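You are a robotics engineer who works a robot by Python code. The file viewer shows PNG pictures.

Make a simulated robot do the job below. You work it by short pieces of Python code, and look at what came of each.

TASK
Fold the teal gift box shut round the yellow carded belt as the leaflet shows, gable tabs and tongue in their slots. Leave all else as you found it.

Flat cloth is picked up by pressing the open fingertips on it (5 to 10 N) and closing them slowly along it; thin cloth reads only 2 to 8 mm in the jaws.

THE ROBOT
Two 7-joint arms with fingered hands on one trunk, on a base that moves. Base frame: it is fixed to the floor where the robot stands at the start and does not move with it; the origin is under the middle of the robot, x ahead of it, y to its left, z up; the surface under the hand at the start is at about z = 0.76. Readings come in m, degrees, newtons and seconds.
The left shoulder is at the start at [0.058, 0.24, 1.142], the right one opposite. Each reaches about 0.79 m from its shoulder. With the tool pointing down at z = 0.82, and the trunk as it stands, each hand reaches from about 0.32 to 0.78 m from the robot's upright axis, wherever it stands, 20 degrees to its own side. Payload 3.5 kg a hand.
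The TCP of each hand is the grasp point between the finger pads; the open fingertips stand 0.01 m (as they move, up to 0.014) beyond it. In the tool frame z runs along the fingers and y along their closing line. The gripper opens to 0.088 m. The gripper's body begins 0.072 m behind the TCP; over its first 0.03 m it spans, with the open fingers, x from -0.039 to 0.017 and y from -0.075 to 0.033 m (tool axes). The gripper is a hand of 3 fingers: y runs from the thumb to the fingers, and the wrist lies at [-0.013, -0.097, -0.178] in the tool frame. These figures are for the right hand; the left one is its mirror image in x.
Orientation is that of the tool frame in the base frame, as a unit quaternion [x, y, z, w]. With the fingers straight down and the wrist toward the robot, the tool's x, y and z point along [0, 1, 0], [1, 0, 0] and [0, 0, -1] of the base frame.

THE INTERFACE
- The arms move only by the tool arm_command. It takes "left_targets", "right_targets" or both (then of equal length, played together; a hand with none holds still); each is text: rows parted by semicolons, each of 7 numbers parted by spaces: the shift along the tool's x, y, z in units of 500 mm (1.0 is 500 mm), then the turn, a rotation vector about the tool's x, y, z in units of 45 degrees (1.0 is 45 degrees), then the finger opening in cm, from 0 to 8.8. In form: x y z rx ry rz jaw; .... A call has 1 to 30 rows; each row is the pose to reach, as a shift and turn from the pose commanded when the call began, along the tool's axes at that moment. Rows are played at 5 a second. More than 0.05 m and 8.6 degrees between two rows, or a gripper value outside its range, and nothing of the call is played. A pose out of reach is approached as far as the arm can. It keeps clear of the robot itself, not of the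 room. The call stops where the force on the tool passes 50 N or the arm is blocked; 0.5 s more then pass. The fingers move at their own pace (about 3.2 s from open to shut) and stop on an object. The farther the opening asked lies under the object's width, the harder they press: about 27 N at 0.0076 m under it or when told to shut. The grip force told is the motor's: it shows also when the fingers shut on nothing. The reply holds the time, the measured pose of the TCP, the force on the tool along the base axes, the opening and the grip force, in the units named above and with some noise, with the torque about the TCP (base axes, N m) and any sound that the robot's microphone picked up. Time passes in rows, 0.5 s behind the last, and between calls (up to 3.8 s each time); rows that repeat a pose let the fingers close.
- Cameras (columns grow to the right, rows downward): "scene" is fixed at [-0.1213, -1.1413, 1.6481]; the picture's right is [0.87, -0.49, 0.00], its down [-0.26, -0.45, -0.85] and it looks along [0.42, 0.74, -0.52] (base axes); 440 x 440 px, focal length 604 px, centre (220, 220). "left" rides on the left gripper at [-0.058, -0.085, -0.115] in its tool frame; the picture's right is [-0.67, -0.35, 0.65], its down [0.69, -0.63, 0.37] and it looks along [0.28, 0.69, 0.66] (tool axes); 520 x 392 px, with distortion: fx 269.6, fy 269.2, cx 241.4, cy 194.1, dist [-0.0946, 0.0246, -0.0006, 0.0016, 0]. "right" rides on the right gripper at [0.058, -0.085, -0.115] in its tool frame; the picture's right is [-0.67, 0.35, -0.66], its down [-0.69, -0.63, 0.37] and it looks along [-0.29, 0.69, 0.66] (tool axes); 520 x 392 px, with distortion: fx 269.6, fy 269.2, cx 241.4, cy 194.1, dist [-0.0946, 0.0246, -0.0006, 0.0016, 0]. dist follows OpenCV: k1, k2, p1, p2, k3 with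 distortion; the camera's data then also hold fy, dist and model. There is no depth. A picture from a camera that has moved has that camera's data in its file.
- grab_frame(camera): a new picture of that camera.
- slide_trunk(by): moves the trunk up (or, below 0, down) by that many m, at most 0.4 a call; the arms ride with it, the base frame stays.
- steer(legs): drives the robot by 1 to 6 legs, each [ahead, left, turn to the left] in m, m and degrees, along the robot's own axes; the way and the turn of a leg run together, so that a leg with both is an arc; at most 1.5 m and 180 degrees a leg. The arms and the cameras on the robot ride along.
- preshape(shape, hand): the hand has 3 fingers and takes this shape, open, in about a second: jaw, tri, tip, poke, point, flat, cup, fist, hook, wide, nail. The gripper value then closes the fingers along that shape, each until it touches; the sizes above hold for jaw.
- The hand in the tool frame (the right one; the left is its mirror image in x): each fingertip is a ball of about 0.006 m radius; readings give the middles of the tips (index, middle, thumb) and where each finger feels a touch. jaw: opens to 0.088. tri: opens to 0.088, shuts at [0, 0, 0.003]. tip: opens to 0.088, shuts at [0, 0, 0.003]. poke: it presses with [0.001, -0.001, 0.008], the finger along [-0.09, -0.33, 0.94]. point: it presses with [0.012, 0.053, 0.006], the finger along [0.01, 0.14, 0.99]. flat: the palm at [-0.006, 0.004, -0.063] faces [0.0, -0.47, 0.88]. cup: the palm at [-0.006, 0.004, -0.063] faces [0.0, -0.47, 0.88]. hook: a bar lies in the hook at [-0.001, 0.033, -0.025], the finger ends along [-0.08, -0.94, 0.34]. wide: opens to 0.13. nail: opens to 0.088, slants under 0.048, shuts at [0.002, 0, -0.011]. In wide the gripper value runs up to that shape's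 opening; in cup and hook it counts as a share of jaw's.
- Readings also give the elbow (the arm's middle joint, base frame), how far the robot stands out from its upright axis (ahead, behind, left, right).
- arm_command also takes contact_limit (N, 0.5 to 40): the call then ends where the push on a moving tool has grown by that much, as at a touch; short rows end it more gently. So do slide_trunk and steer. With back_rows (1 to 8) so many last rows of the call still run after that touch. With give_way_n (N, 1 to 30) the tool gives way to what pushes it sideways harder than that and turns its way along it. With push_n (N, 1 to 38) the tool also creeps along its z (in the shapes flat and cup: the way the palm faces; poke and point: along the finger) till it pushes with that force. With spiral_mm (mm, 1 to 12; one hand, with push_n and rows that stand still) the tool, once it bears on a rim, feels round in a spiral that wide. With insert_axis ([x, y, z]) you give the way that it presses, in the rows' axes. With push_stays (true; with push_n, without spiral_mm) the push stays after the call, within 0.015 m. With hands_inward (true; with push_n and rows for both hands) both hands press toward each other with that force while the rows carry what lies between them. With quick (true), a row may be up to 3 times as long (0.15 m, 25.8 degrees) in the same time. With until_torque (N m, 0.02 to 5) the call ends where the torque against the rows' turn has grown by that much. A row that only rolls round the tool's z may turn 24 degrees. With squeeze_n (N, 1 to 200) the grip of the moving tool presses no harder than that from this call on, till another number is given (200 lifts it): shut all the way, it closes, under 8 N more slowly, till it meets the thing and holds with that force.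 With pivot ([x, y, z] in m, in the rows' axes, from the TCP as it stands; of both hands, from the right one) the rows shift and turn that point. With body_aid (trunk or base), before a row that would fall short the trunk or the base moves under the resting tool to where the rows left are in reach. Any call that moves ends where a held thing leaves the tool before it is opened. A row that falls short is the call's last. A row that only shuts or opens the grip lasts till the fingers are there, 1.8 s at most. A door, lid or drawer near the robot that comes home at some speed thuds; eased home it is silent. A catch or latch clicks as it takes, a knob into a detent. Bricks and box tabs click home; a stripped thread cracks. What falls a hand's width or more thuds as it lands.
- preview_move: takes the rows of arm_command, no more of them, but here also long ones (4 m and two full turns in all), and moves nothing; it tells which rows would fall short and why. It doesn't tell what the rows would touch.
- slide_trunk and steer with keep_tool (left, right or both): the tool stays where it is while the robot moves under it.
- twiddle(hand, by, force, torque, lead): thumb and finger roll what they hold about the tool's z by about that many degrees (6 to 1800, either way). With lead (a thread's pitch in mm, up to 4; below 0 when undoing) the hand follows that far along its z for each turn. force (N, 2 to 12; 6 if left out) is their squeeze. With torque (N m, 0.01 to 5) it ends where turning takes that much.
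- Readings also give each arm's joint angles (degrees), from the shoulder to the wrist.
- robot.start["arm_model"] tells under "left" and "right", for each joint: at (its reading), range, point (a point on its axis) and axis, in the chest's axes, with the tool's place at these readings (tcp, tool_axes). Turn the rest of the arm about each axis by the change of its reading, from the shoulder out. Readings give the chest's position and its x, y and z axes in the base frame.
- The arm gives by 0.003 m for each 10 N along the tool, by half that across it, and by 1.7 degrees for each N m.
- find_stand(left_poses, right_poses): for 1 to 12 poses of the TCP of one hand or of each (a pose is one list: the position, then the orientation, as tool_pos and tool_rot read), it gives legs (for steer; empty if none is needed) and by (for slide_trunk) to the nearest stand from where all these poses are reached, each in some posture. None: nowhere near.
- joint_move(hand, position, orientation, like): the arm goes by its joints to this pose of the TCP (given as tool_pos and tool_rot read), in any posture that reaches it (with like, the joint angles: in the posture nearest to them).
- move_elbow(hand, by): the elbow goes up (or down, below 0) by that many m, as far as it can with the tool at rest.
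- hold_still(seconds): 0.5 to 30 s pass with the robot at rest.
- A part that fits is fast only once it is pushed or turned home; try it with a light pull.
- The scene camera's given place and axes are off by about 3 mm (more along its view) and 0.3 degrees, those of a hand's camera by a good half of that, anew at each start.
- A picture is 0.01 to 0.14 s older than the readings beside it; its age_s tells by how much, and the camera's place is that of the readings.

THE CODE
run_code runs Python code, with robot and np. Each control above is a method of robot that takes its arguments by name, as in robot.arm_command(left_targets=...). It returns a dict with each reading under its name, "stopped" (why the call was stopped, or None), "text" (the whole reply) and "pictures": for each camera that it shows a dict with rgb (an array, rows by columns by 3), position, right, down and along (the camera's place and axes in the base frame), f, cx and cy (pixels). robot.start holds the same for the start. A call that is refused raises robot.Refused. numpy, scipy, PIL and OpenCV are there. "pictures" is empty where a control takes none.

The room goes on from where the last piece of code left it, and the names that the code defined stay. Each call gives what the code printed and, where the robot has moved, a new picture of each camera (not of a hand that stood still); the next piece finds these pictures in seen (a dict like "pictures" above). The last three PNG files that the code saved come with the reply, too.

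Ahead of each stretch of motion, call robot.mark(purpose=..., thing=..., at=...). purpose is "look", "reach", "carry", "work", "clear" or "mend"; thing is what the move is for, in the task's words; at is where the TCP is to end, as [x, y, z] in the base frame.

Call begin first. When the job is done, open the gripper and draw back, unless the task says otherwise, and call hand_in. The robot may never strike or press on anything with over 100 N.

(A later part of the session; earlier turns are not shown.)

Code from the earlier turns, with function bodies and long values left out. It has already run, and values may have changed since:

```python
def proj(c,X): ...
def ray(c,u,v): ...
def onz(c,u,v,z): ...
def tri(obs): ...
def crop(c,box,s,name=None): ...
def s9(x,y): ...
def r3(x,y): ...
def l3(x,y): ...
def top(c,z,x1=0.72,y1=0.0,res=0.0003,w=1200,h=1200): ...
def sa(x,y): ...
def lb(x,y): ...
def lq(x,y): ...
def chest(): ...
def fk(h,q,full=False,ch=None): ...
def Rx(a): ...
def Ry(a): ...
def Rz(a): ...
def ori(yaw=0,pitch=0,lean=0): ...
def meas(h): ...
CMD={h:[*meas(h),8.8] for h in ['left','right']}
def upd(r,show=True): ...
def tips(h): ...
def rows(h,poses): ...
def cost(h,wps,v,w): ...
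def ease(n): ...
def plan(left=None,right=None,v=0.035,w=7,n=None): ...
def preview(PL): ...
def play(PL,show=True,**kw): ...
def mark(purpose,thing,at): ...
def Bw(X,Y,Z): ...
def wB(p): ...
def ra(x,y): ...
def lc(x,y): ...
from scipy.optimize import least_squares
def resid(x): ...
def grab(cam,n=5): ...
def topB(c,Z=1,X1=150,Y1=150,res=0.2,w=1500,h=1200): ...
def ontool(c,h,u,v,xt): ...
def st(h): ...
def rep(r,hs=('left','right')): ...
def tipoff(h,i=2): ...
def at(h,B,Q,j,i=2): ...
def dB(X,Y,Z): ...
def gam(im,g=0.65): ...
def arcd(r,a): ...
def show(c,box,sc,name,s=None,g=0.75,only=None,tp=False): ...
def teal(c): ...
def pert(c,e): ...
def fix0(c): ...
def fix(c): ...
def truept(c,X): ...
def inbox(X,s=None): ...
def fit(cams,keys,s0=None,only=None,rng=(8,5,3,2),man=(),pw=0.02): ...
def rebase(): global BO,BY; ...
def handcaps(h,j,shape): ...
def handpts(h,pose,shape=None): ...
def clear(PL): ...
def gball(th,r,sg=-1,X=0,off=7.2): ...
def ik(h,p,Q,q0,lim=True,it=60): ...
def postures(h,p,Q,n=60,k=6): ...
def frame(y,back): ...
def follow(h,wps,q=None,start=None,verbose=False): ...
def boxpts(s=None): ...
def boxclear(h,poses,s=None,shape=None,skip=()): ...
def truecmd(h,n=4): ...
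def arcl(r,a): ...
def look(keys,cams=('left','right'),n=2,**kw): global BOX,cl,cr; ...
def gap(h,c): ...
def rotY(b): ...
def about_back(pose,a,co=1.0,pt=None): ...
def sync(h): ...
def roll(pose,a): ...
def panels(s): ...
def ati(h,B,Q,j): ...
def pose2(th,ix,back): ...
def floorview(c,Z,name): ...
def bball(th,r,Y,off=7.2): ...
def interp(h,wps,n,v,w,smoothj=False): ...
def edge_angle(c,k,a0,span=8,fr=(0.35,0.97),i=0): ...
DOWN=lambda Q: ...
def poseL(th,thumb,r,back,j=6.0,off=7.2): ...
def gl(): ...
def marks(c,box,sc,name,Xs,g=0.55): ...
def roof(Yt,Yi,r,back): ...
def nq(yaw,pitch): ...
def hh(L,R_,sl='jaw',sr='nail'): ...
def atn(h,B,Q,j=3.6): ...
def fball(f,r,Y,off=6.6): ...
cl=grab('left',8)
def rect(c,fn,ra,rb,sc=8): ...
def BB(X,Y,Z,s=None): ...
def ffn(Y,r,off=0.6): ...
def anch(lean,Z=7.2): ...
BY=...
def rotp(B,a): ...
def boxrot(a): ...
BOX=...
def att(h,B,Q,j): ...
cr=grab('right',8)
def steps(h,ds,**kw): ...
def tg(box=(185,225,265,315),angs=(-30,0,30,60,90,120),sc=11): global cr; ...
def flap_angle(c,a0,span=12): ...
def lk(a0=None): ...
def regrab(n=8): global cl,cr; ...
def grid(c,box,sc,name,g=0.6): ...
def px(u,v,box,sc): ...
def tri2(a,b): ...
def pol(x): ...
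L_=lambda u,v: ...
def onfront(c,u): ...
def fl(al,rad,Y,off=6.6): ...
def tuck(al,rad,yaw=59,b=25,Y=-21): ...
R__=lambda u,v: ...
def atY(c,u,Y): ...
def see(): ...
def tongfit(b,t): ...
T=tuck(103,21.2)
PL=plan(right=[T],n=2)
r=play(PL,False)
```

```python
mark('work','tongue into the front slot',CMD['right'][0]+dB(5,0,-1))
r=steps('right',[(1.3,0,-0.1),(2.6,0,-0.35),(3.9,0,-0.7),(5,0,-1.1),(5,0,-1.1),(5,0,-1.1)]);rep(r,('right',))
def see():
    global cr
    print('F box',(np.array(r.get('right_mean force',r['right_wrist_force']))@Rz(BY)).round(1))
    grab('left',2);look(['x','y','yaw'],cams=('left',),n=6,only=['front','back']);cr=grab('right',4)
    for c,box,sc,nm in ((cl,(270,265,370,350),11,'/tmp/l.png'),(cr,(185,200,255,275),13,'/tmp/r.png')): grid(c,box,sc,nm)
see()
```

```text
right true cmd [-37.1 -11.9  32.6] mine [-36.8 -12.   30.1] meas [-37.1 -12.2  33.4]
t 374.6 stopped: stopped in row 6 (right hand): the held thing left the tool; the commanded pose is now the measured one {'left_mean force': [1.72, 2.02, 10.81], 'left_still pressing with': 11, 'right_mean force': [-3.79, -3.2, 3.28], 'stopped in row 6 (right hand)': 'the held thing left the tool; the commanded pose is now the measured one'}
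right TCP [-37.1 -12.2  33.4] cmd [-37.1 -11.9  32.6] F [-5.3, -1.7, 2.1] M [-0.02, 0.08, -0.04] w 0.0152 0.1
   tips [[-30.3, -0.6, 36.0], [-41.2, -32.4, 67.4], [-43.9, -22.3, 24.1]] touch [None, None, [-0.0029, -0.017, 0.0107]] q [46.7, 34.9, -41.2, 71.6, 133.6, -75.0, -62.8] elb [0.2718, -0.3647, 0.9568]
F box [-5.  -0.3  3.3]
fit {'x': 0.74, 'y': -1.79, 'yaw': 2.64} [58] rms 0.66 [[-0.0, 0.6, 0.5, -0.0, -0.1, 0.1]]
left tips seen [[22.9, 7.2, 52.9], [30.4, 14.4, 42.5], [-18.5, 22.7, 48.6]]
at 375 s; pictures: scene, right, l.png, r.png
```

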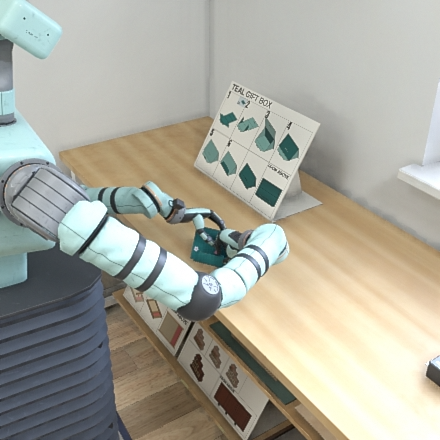

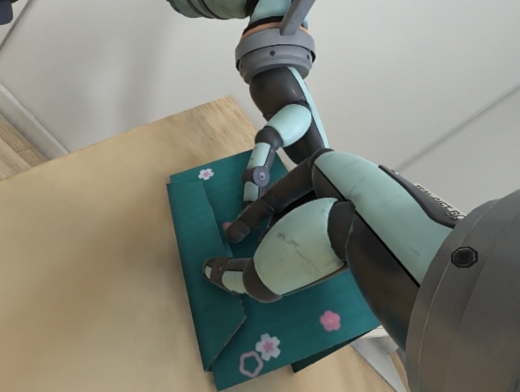

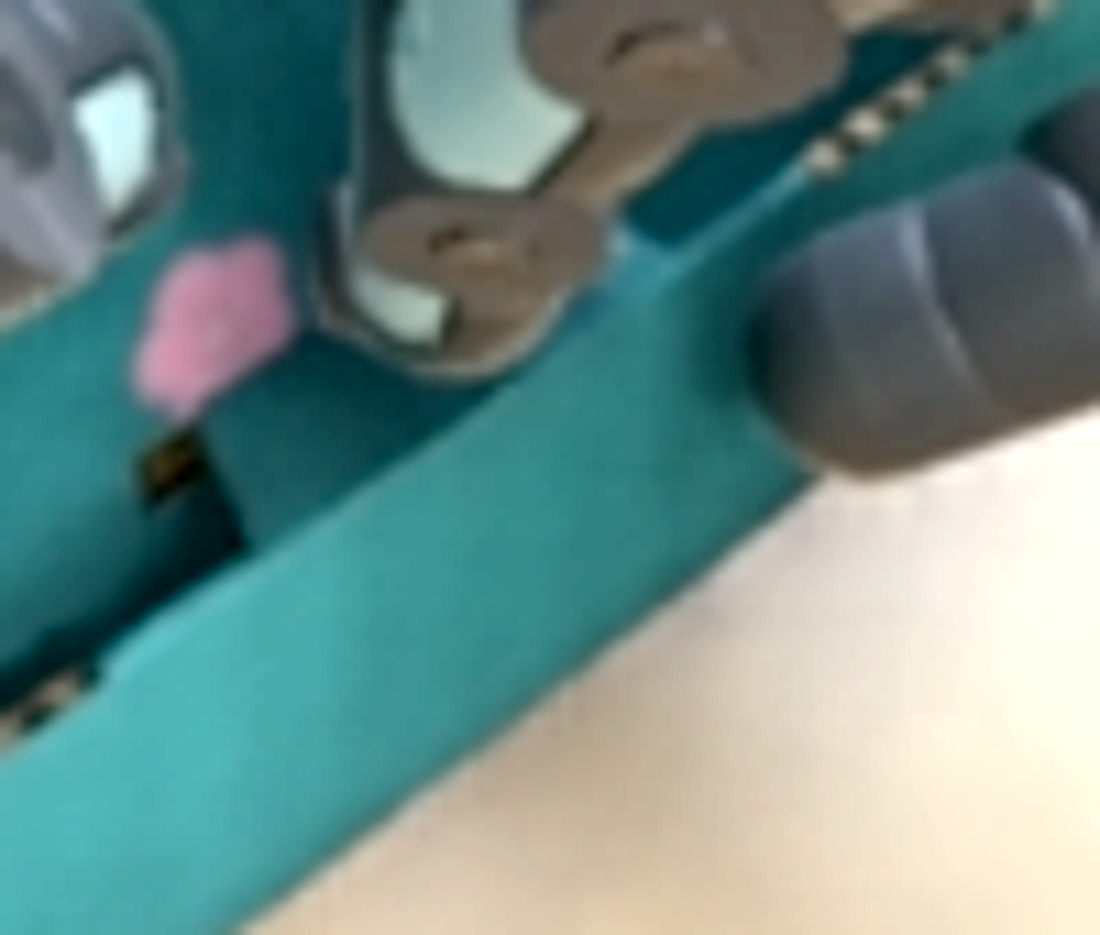

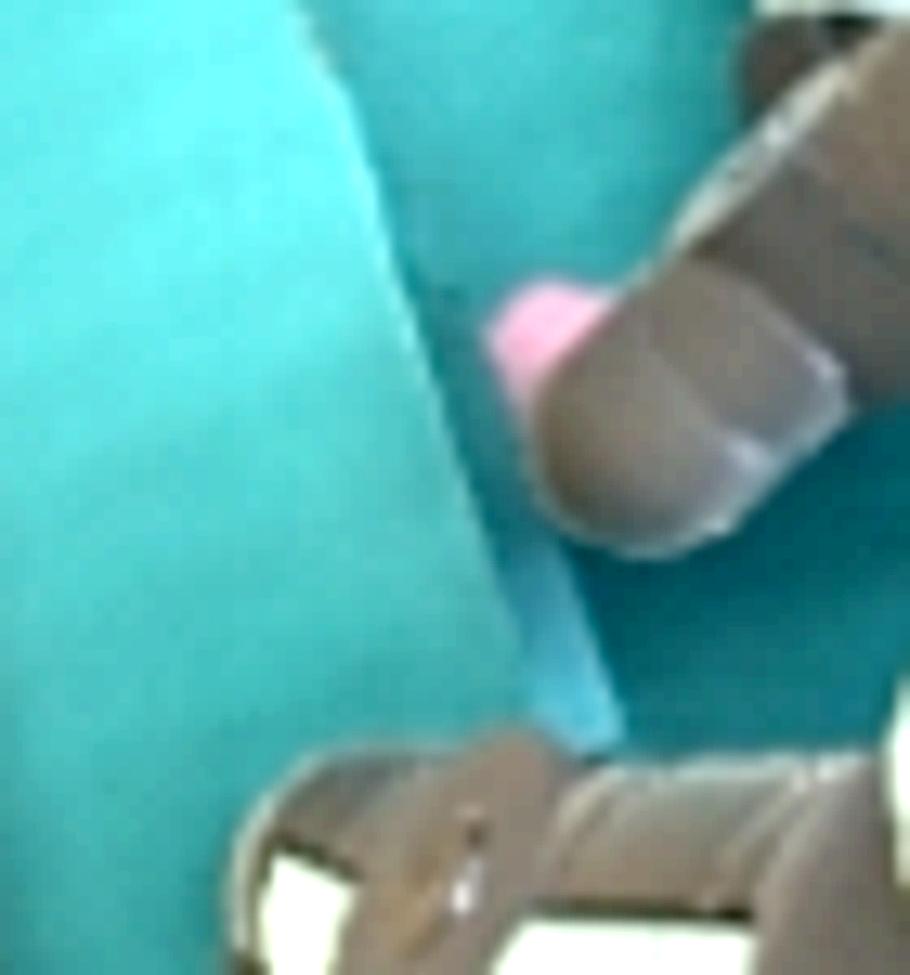

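```python
cl['e']=np.zeros(6);BOX.update(x=2,y=-0.4,yaw=0.3);look(['x','y','yaw'],cams=('left',),n=8,only=['front','back'],rng=(3,2))
tongfit((250,552),(192,425))
for a in [(128,462),(150,508),(192,425)]: print(onfront(cl,L_(*a)))
grid(cl,(275,285,325,325),20,'/tmp/l2.png',0.4)
show(cl,np.array([0,0,520,392]),2,'/tmp/l.png',BOX,only=['front','sF'])
```

```text
fit {'x': 2.42, 'y': -0.62, 'yaw': 0.33} [59] rms 0.3 [[-0.0, 0.4, 0.4, -0.2, -0.1, 0.1]]
left tips seen [[20.6, 7.0, 52.8], [27.7, 14.6, 42.4], [-21.4, 20.9, 48.6]]
alpha 106.9 phi 93.6 dy 0.1 tip [-29.6  12.1  25.8] (29.6, 122.0) [ 0.49 -0.07 -0.51  0.06  0.03]
(array([16.5, 60.4]), array([-29.9,  16.5,  27.2]), (30.6, 120.1))
(array([15.9, 63.7]), array([-31.6,  15.9,  24.3]), (27.3, 120.1))
(array([12.4, 60.7]), array([-30.1,  12.4,  26.9]), (30.3, 120.1))
at 375 s; pictures: l2.png, l.png
```

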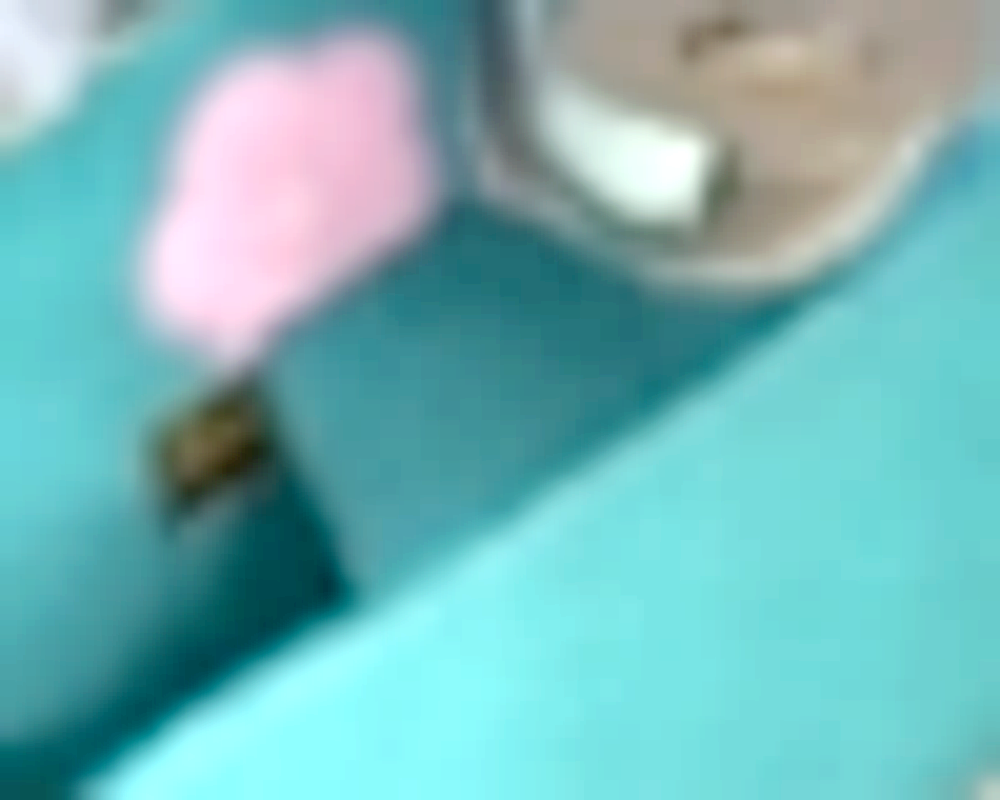

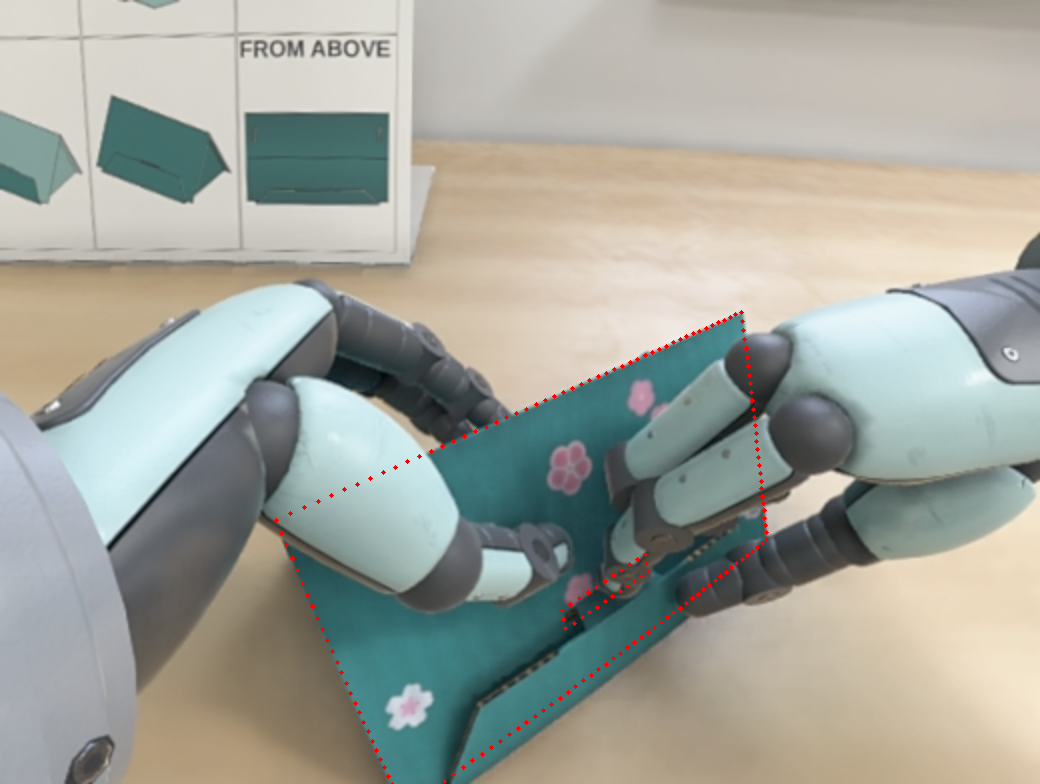

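```python
p,Q,j=CMD['right']
def aboutix(dyaw,d,dp=0):
    c=p+Q@[0,0.0125,0.003];M=Rz(dyaw)@rotY(dp);return (c+M@(p-c)+dB(*d),M@Q,j)
PL={'right':[aboutix(-3,(-0.4,0,-0.3)),aboutix(-5,(-0.9,0,-1.0)),aboutix(-5,(-1.3,0,-1.8))]+[aboutix(-5,(-1.7,0,-2.5))]*3}
mark('work','tongue into the front slot',PL['right'][-1][0])
r=play(PL,False,squeeze_n=1);rep(r,('right',))
def see():
    global cr
    print('F box',(np.array(r.get('right_mean force',r['right_wrist_force']))@Rz(BY)).round(1))
    grab('left',2);look(['x','y','yaw'],cams=('left',),n=6,only=['front','back'],rng=(3,2));cr=grab('right',4)
    for c,box,sc,nm in ((cl,(270,265,370,350),11,'/tmp/l.png'),(cr,(185,200,255,275),13,'/tmp/r.png')): grid(c,box,sc,nm)
see()
```

```text
t 376.3 stopped: None {'left_mean force': [2.49, 2.32, 11.1], 'left_still pressing with': 11, 'right_mean force': [-3.32, -2.48, 2.88]}
right TCP [-39.8 -11.9  30.7] cmd [-39.7 -11.3  30.1] F [-1.8, -1.9, 2.7] M [-0.03, 0.01, 0.01] w 0.0133 0.1
   tips [[-33.6, -1.0, 33.1], [-45.8, -31.7, 64.7], [-45.6, -21.0, 23.3]] touch [None, None, [-0.0061, -0.0146, 0.009]] q [43.7, 36.4, -40.4, 76.3, 129.2, -68.5, -60.7] elb [0.2606, -0.3731, 0.9575]
F box [-4.1  0.   2.9]
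fit {'x': 1.6, 'y': 0.4, 'yaw': 0.66} [59] rms 0.24 [[0.0, -0.1, -0.1, -0.0, 0.0, -0.0]]
left tips seen [[21.4, 4.1, 53.5], [28.6, 11.6, 43.1], [-20.6, 18.0, 49.1]]
at 376 s; pictures: scene, right, l.png, r.png
```

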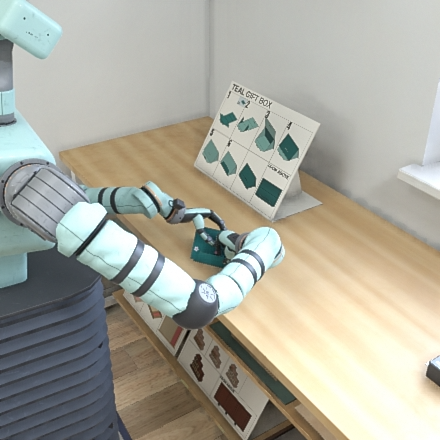

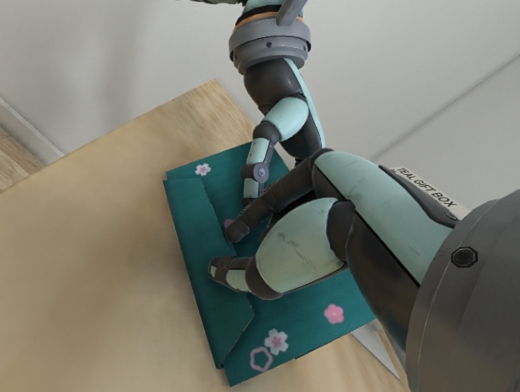

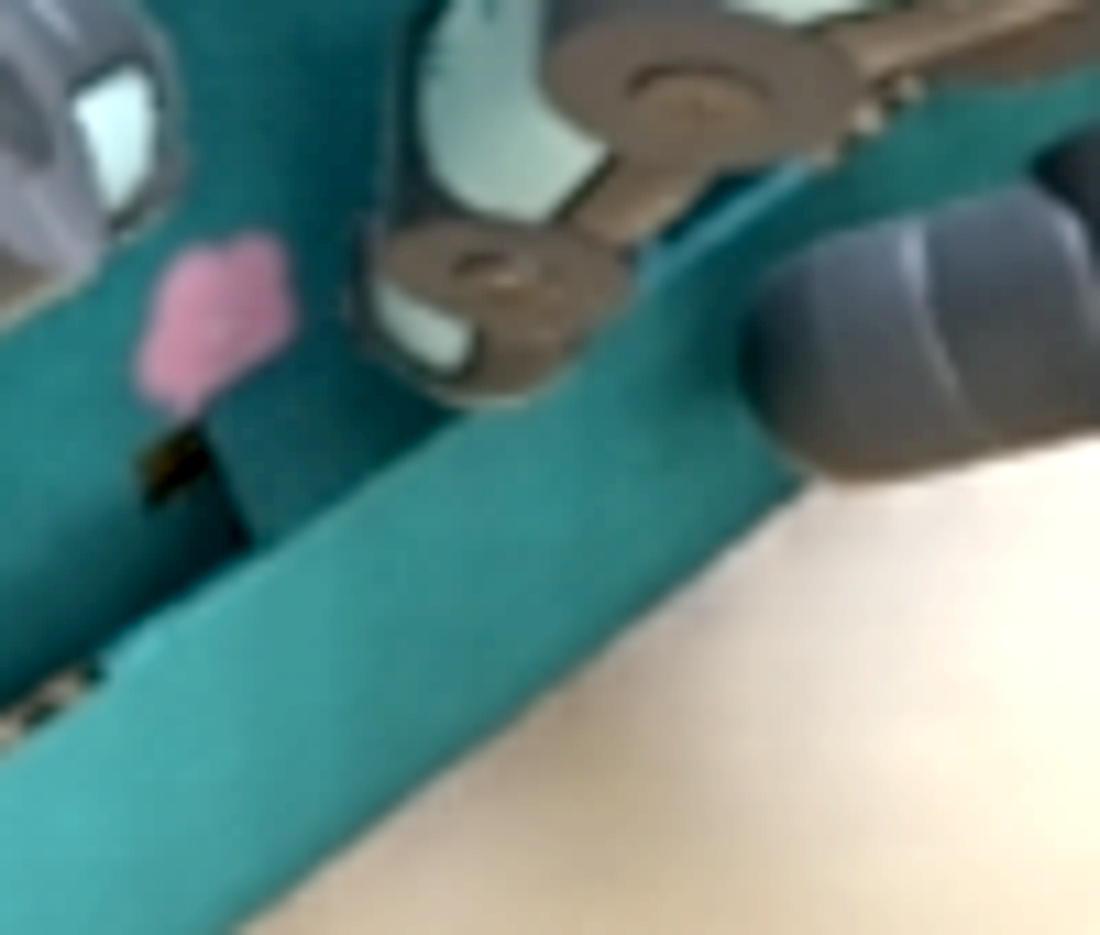

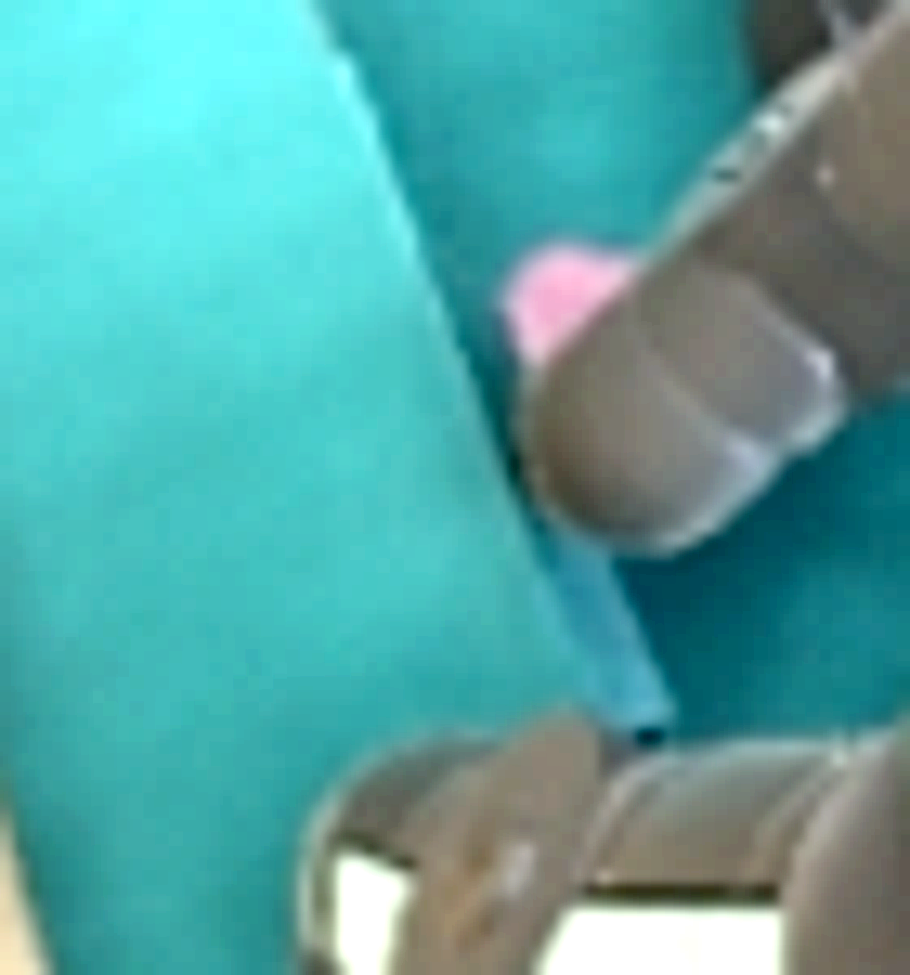

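```python
p,Q,j=CMD['right']
PL={'right':[aboutix(-3,(0,0,-0.2)),aboutix(-6,(-0.2,0,-0.7)),aboutix(-6,(-0.4,0,-1.3))]+[aboutix(-6,(-0.6,0,-1.8))]*3}
r=play(PL,False);rep(r,('right',));see()
```

```text
t 377.7 stopped: None {'left_mean force': [2.38, 1.26, 10.91], 'left_still pressing with': 11, 'right_mean force': [-1.22, -0.22, 2.03]}
right TCP [-41.4 -10.3  28.2] cmd [-41.4 -10.5  28.3] F [-1.3, -1.4, 1.7] M [0.0, 0.02, 0.03] w 0.0147 0.0
   tips [[-33.1, -2.1, 30.7], [-49.3, -29.2, 62.3], [-48.0, -18.4, 20.6]] touch [[-0.0011, 0.0112, 0.0084], None, [-0.0037, -0.0099, 0.005]] q [40.7, 37.9, -40.1, 81.6, 123.2, -60.6, -57.4] elb [0.2458, -0.3837, 0.9471]
F box [-1.1  0.6  2. ]
fit {'x': 1.29, 'y': 0.34, 'yaw': 0.62} [59] rms 0.24 [[0.0, -0.1, -0.1, -0.0, 0.0, -0.0]]
left tips seen [[21.5, 4.2, 53.5], [28.7, 11.7, 43.0], [-20.5, 18.1, 49.2]]
at 378 s; pictures: scene, right, l.png, r.png
```

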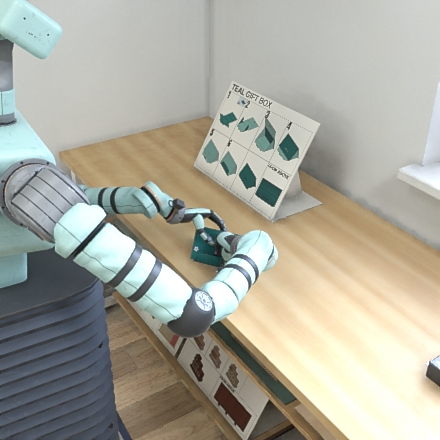

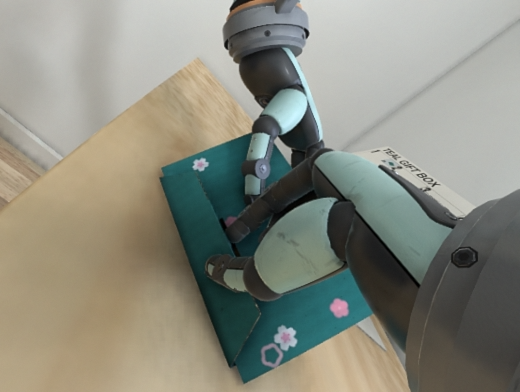

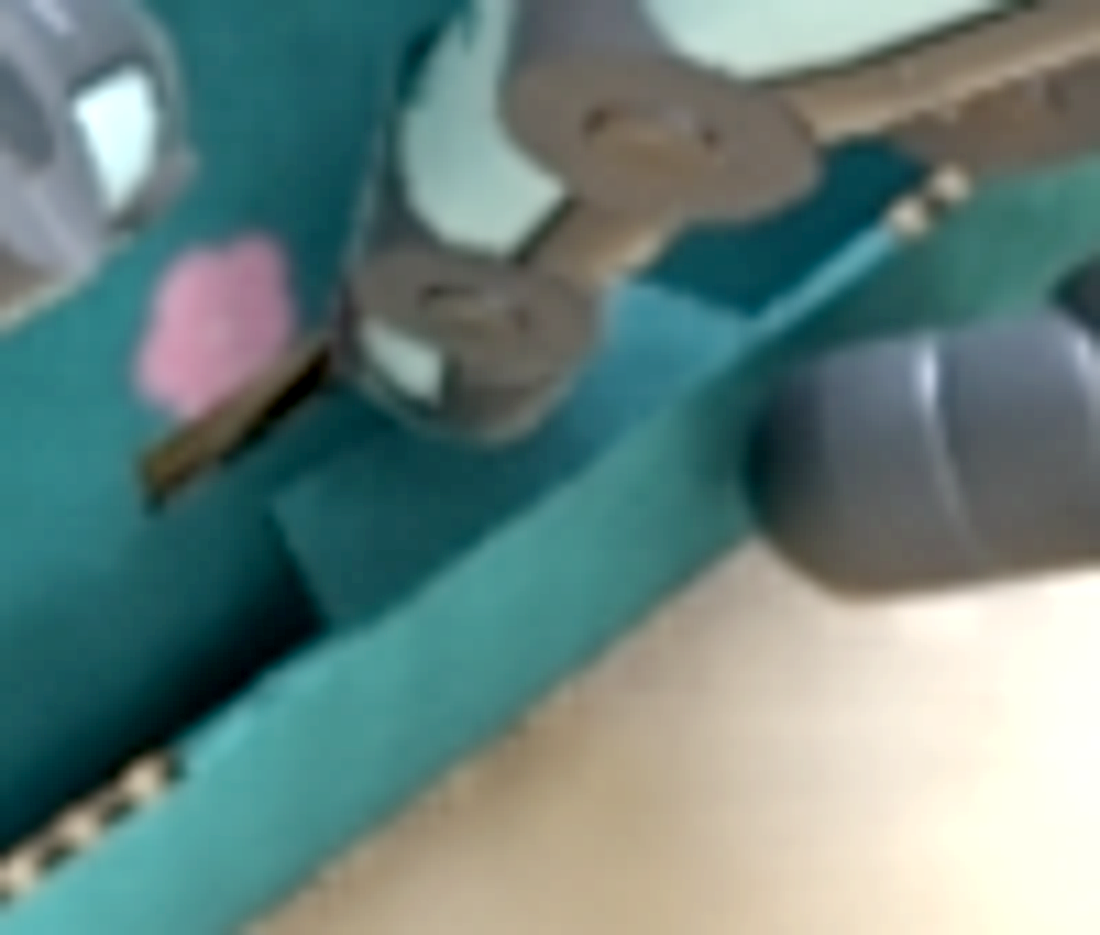

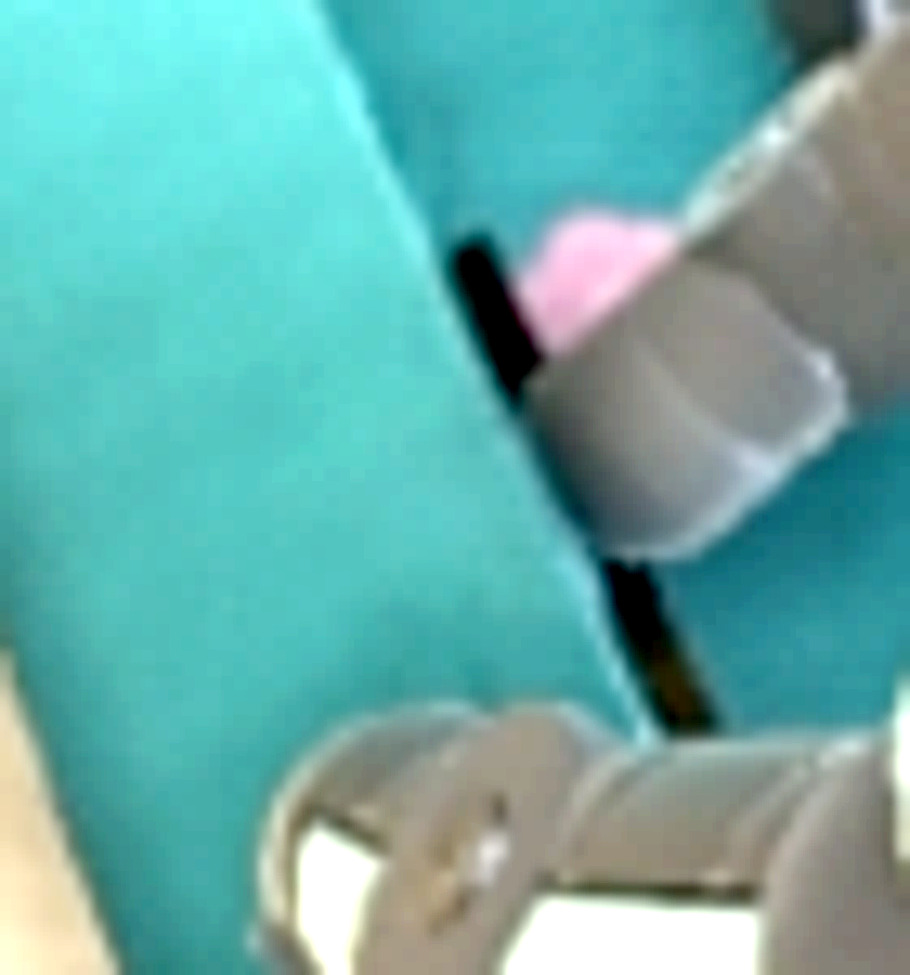

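```python
cl['e']=np.array([0,0.4,0.4,-0.2,-0.1,0.1]);BOX.update(x=2.2,y=-0.6,yaw=0.3);BOX=fit([cl],['x','y','yaw'],BOX,only=['front','back'],rng=(3,2))
tongfit((330,635),(272,497))
for a in [(132,460),(152,510)]: print(onfront(cl,L_(*a)))
print(atY(cl,L_(272,497),12),atY(cl,L_(330,635),14.7),atY(cl,L_(752,318),-14.7),atY(cl,L_(632,280),-12))
print(inbox(fix(cl)['position']),inbox(fix0(cl)['position']),wB(cl['position']))
```

```text
fit {'x': 1.32, 'y': 0.41, 'yaw': 0.58} [60] rms 0.23 [[0.0, -0.1, -0.1, -0.0, 0.0, -0.0]]
alpha 96.2 phi 102.5 dy 0.3 tip [-34.8  12.3  27. ] (28.3, 111.7) [ 0.8  -0.09 -0.83  0.07  0.08]
(array([16.7, 60.1]), array([-29.8,  16.7,  27.5]), (30.9, 120.1))
(array([16.3, 63.6]), array([-31.5,  16.3,  24.4]), (27.4, 120.1))
(array([-35.2,  12. ,  27.3]), (28.5, 110.9)) (array([-42.3,  14.7,  28.2]), (27.7, 96.3)) (array([-42.4, -14.7,  29.4]), (28.8, 95.8)) (array([-36.8, -12. ,  27.7]), (28.3, 107.4))
[-73.24221562  76.98385283 170.49407644] [-73.24221403  76.98381504 170.38903392] [-71.55719887  76.81495654 169.8       ]
at 378 s; pictures: none, as the robot has not moved
```

```python
p,Q,j=CMD['right']
PL={'right':[aboutix(3,(-0.9,0,0.6)),aboutix(6,(-1.6,0,1.1)),aboutix(9,(-2,0,1.4))]+[aboutix(12,(-2.0,0,1.5))]*3}
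r=play(PL,False);rep(r,('right',));see()
```

```text
t 379.6 stopped: None {'left_mean force': [1.7, 1.13, 11.56], 'left_still pressing with': 11, 'right_mean force': [-1.34, -1.14, -0.43]}
right TCP [-40.6 -11.3  29.9] cmd [-41.2 -12.   29.8] F [-1.8, -0.8, 0.7] M [-0.01, 0.01, -0.05] w 0.0149 0.1
   tips [[-34.1, -0.4, 32.6], [-44.6, -31.4, 64.0], [-46.5, -21.1, 22.3]] touch [[0.0011, 0.0124, 0.0096], None, [-0.0038, -0.0149, 0.0087]] q [46.1, 34.9, -40.7, 71.5, 133.9, -76.3, -63.5] elb [0.2675, -0.3616, 0.9582]
F box [-1.8 -0.1 -0.4]
fit {'x': 0.95, 'y': 0.56, 'yaw': 0.56} [60] rms 0.25 [[-0.0, 0.4, 0.3, -0.1, -0.0, 0.0]]
left tips seen [[21.4, 4.1, 53.0], [28.5, 11.6, 42.6], [-20.6, 18.1, 48.7]]
at 380 s; pictures: scene, right, l.png, r.png
```

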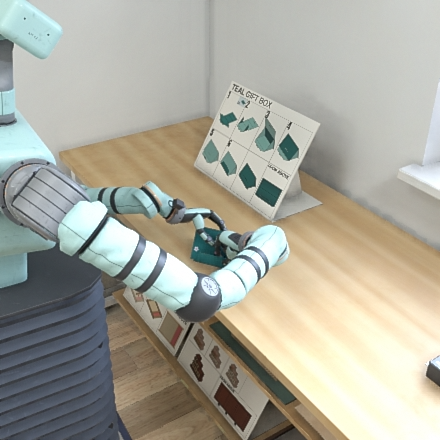

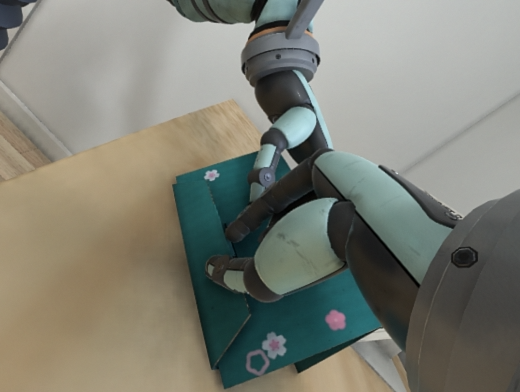

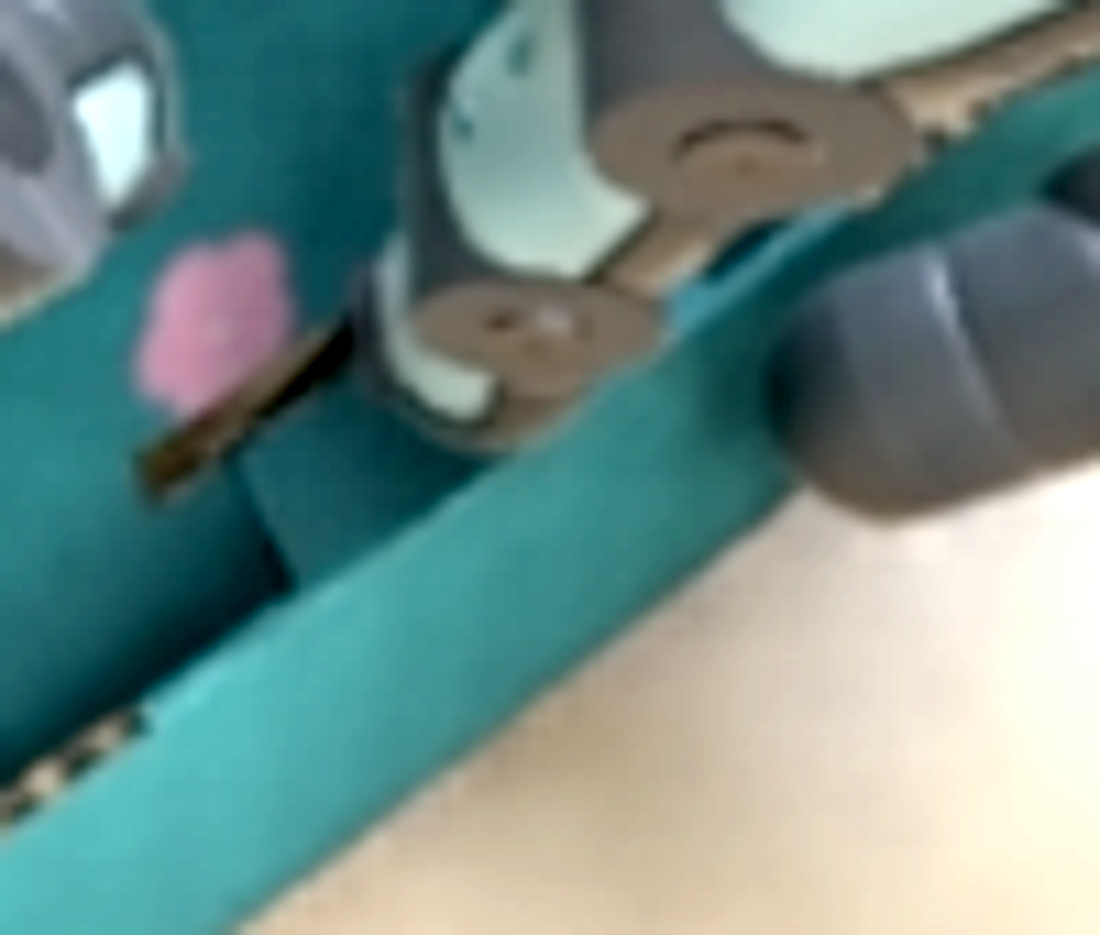

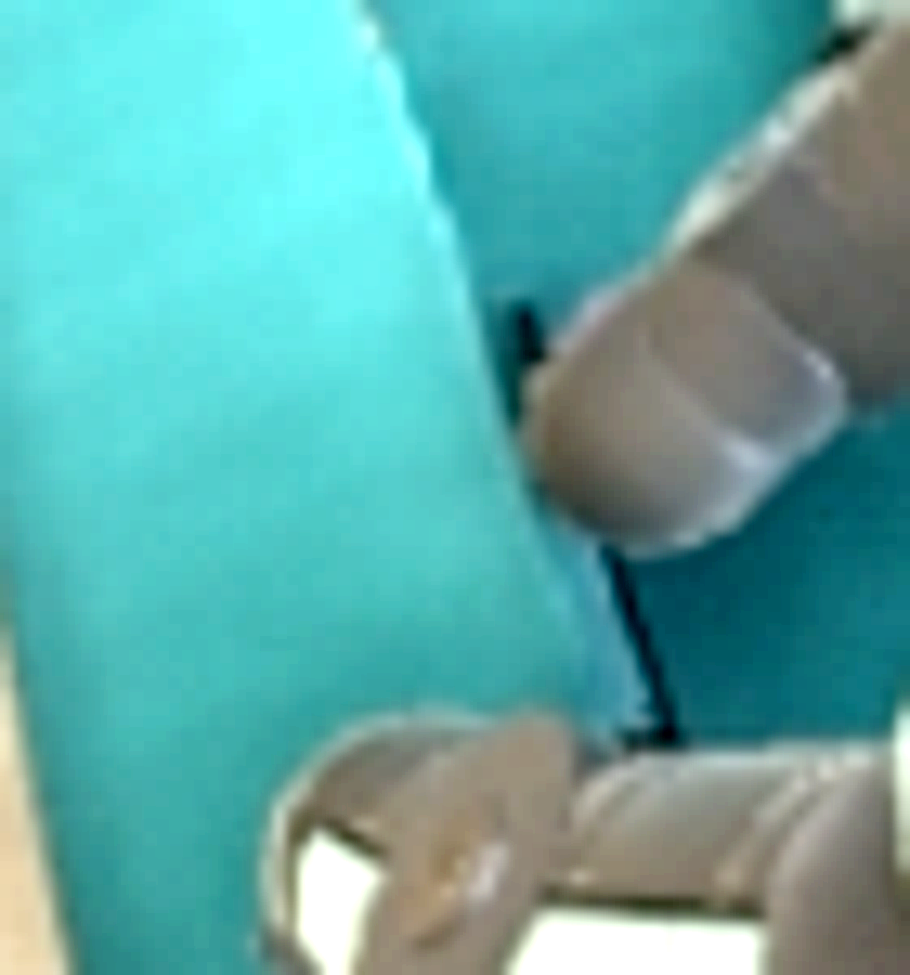

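```python
mark('work','tongue into the front slot',CMD['right'][0]+dB(3,0,-1.3))
r=steps('right',[(1,0,-0.55),(2,0,-0.95),(3,0,-1.3),(3,0,-1.3),(3,0,-1.3)]);rep(r,('right',));see()
```

```text
t 381.4 stopped: None {'left_mean force': [2.35, 0.85, 11.67], 'left_still pressing with': 11, 'right_mean force': [-2.78, -1.84, 3.16], 'heard': 'click'}
right TCP [-39.4 -11.5  29.3] cmd [-38.2 -12.   28.5] F [-4.8, -0.8, 3.2] M [0.03, 0.06, 0.02] w 0.0102 0.0
   tips [[-32.6, -1.9, 31.4], [-43.2, -31.8, 63.4], [-43.0, -20.0, 21.5]] touch [[-0.003, 0.0116, 0.0098], None, [-0.0059, -0.0136, 0.0094]] q [46.7, 34.3, -40.8, 70.3, 134.0, -76.6, -63.6] elb [0.2723, -0.3599, 0.9585]
F box [-3.3  0.2  3.2]
fit {'x': 1.02, 'y': 0.64, 'yaw': 0.7} [58] rms 0.24 [[-0.0, 0.3, 0.3, -0.1, -0.0, 0.0]]
left tips seen [[21.4, 6.0, 53.0], [28.5, 13.5, 42.6], [-20.7, 19.9, 48.6]]
at 381 s; pictures: scene, right, l.png, r.png
```

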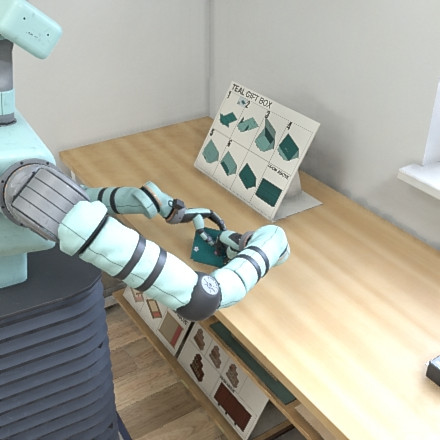

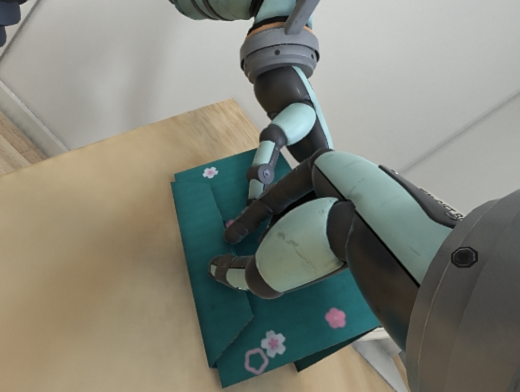

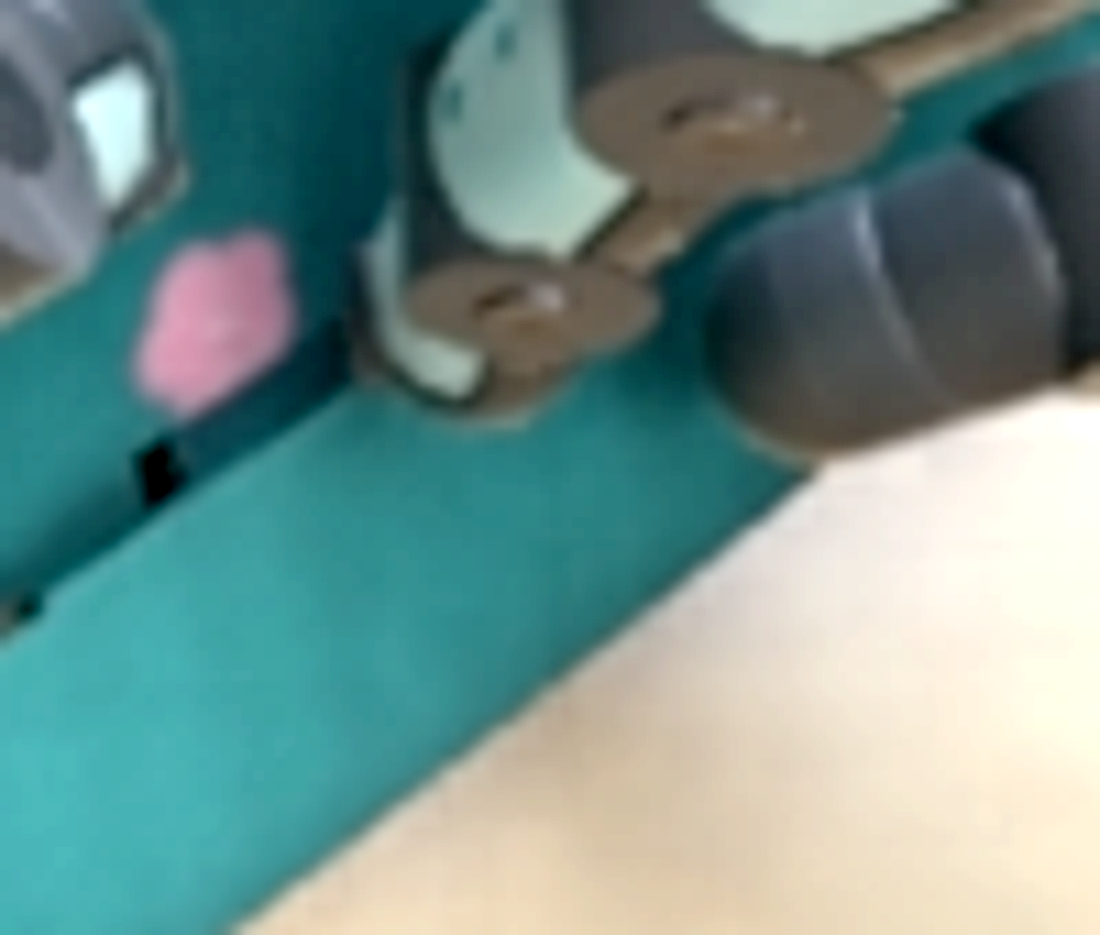

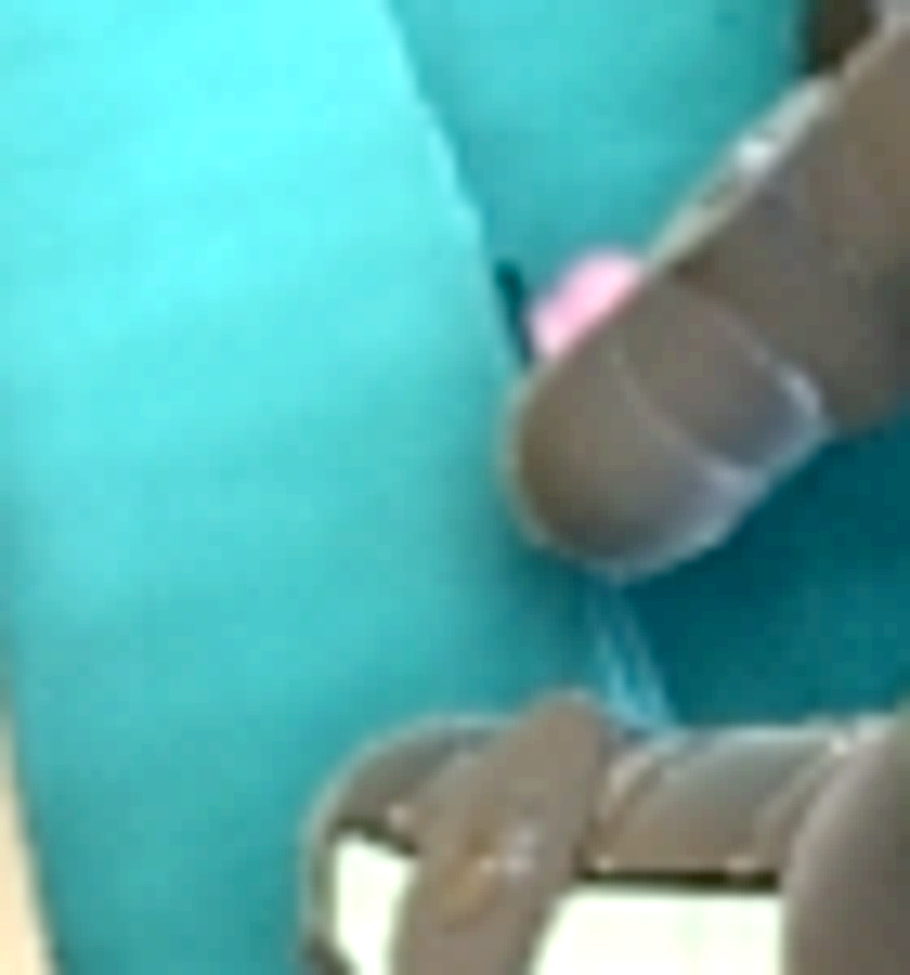

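```python
print(atY(cl,L_(195,478),14.7))
p,Q,j=CMD['right']
def aboutth(dyaw,d,dp=0,jj=None):
    c=p+Q@[0,-0.013,0.003];M=Rz(dyaw)@rotY(dp);return (c+M@(p-c)+dB(*d),M@Q,jj or j)
PL={'right':[aboutth(0,(0.5,0,0),5),aboutth(0,(1.2,0,-0.2),10),aboutth(0,(2.2,0,-0.6),15)]+[aboutth(0,(3.2,0,-1.1),20)]*3}
mark('work','tongue and flap pressed home',PL['right'][-1][0]);clear(PL)
r=play(PL,False);rep(r);see()
```

```text
(array([-32.5,  14.7,  27.1]), (29.4, 115.9))
hand-hand [8, 9, 10, 11, 11, 11]
right table [14, 13, 13, 13, 13, 13]
t 383.1 stopped: None {'left_mean force': [2.71, 2.17, 11.29], 'left_still pressing with': 11, 'right_mean force': [-3.77, -4.5, 3.26]}
left TCP [ 3.9 17.5 50.7] cmd [ 2.6 16.  48.6] F [2.4, 1.4, 11.7] M [0.05, -0.11, 0.1] w 0.0353 8.2
   tips [[22.8, 6.8, 53.6], [30.6, 15.4, 42.8], [-19.4, 20.3, 49.2]] touch [[-0.0051, 0.0177, 0.0048], [0.0125, 0.0241, 0.0092], [0.0013, -0.0193, 0.0029]] q [30.3, 15.8, -43.2, 102.4, 10.7, -70.5, 121.3] elb [0.1963, 0.2871, 0.8747]
right TCP [-40.  -12.7  28.4] cmd [-38.2 -12.   28.6] F [-3.7, -3.9, 2.6] M [-0.06, 0.02, -0.07] w 0.013 0.1
   tips [[-34.8, -1.8, 32.9], [-55.2, -32.9, 59.1], [-43.0, -20.3, 19.2]] touch [None, None, [-0.0035, -0.0153, 0.01]] q [36.8, 31.3, -30.2, 73.1, 135.7, -75.2, -85.7] elb [0.23, -0.3627, 0.9216]
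F box [-5.7 -1.3  3.3]
fit {'x': 2.18, 'y': -0.28, 'yaw': 0.86} [67] rms 0.21 [[0.0, -0.1, -0.1, -0.0, 0.0, -0.0]]
left tips seen [[20.6, 6.7, 53.8], [28.6, 15.2, 43.0], [-21.3, 20.8, 49.4]]
at 383 s; pictures: scene, right, l.png, r.png
```

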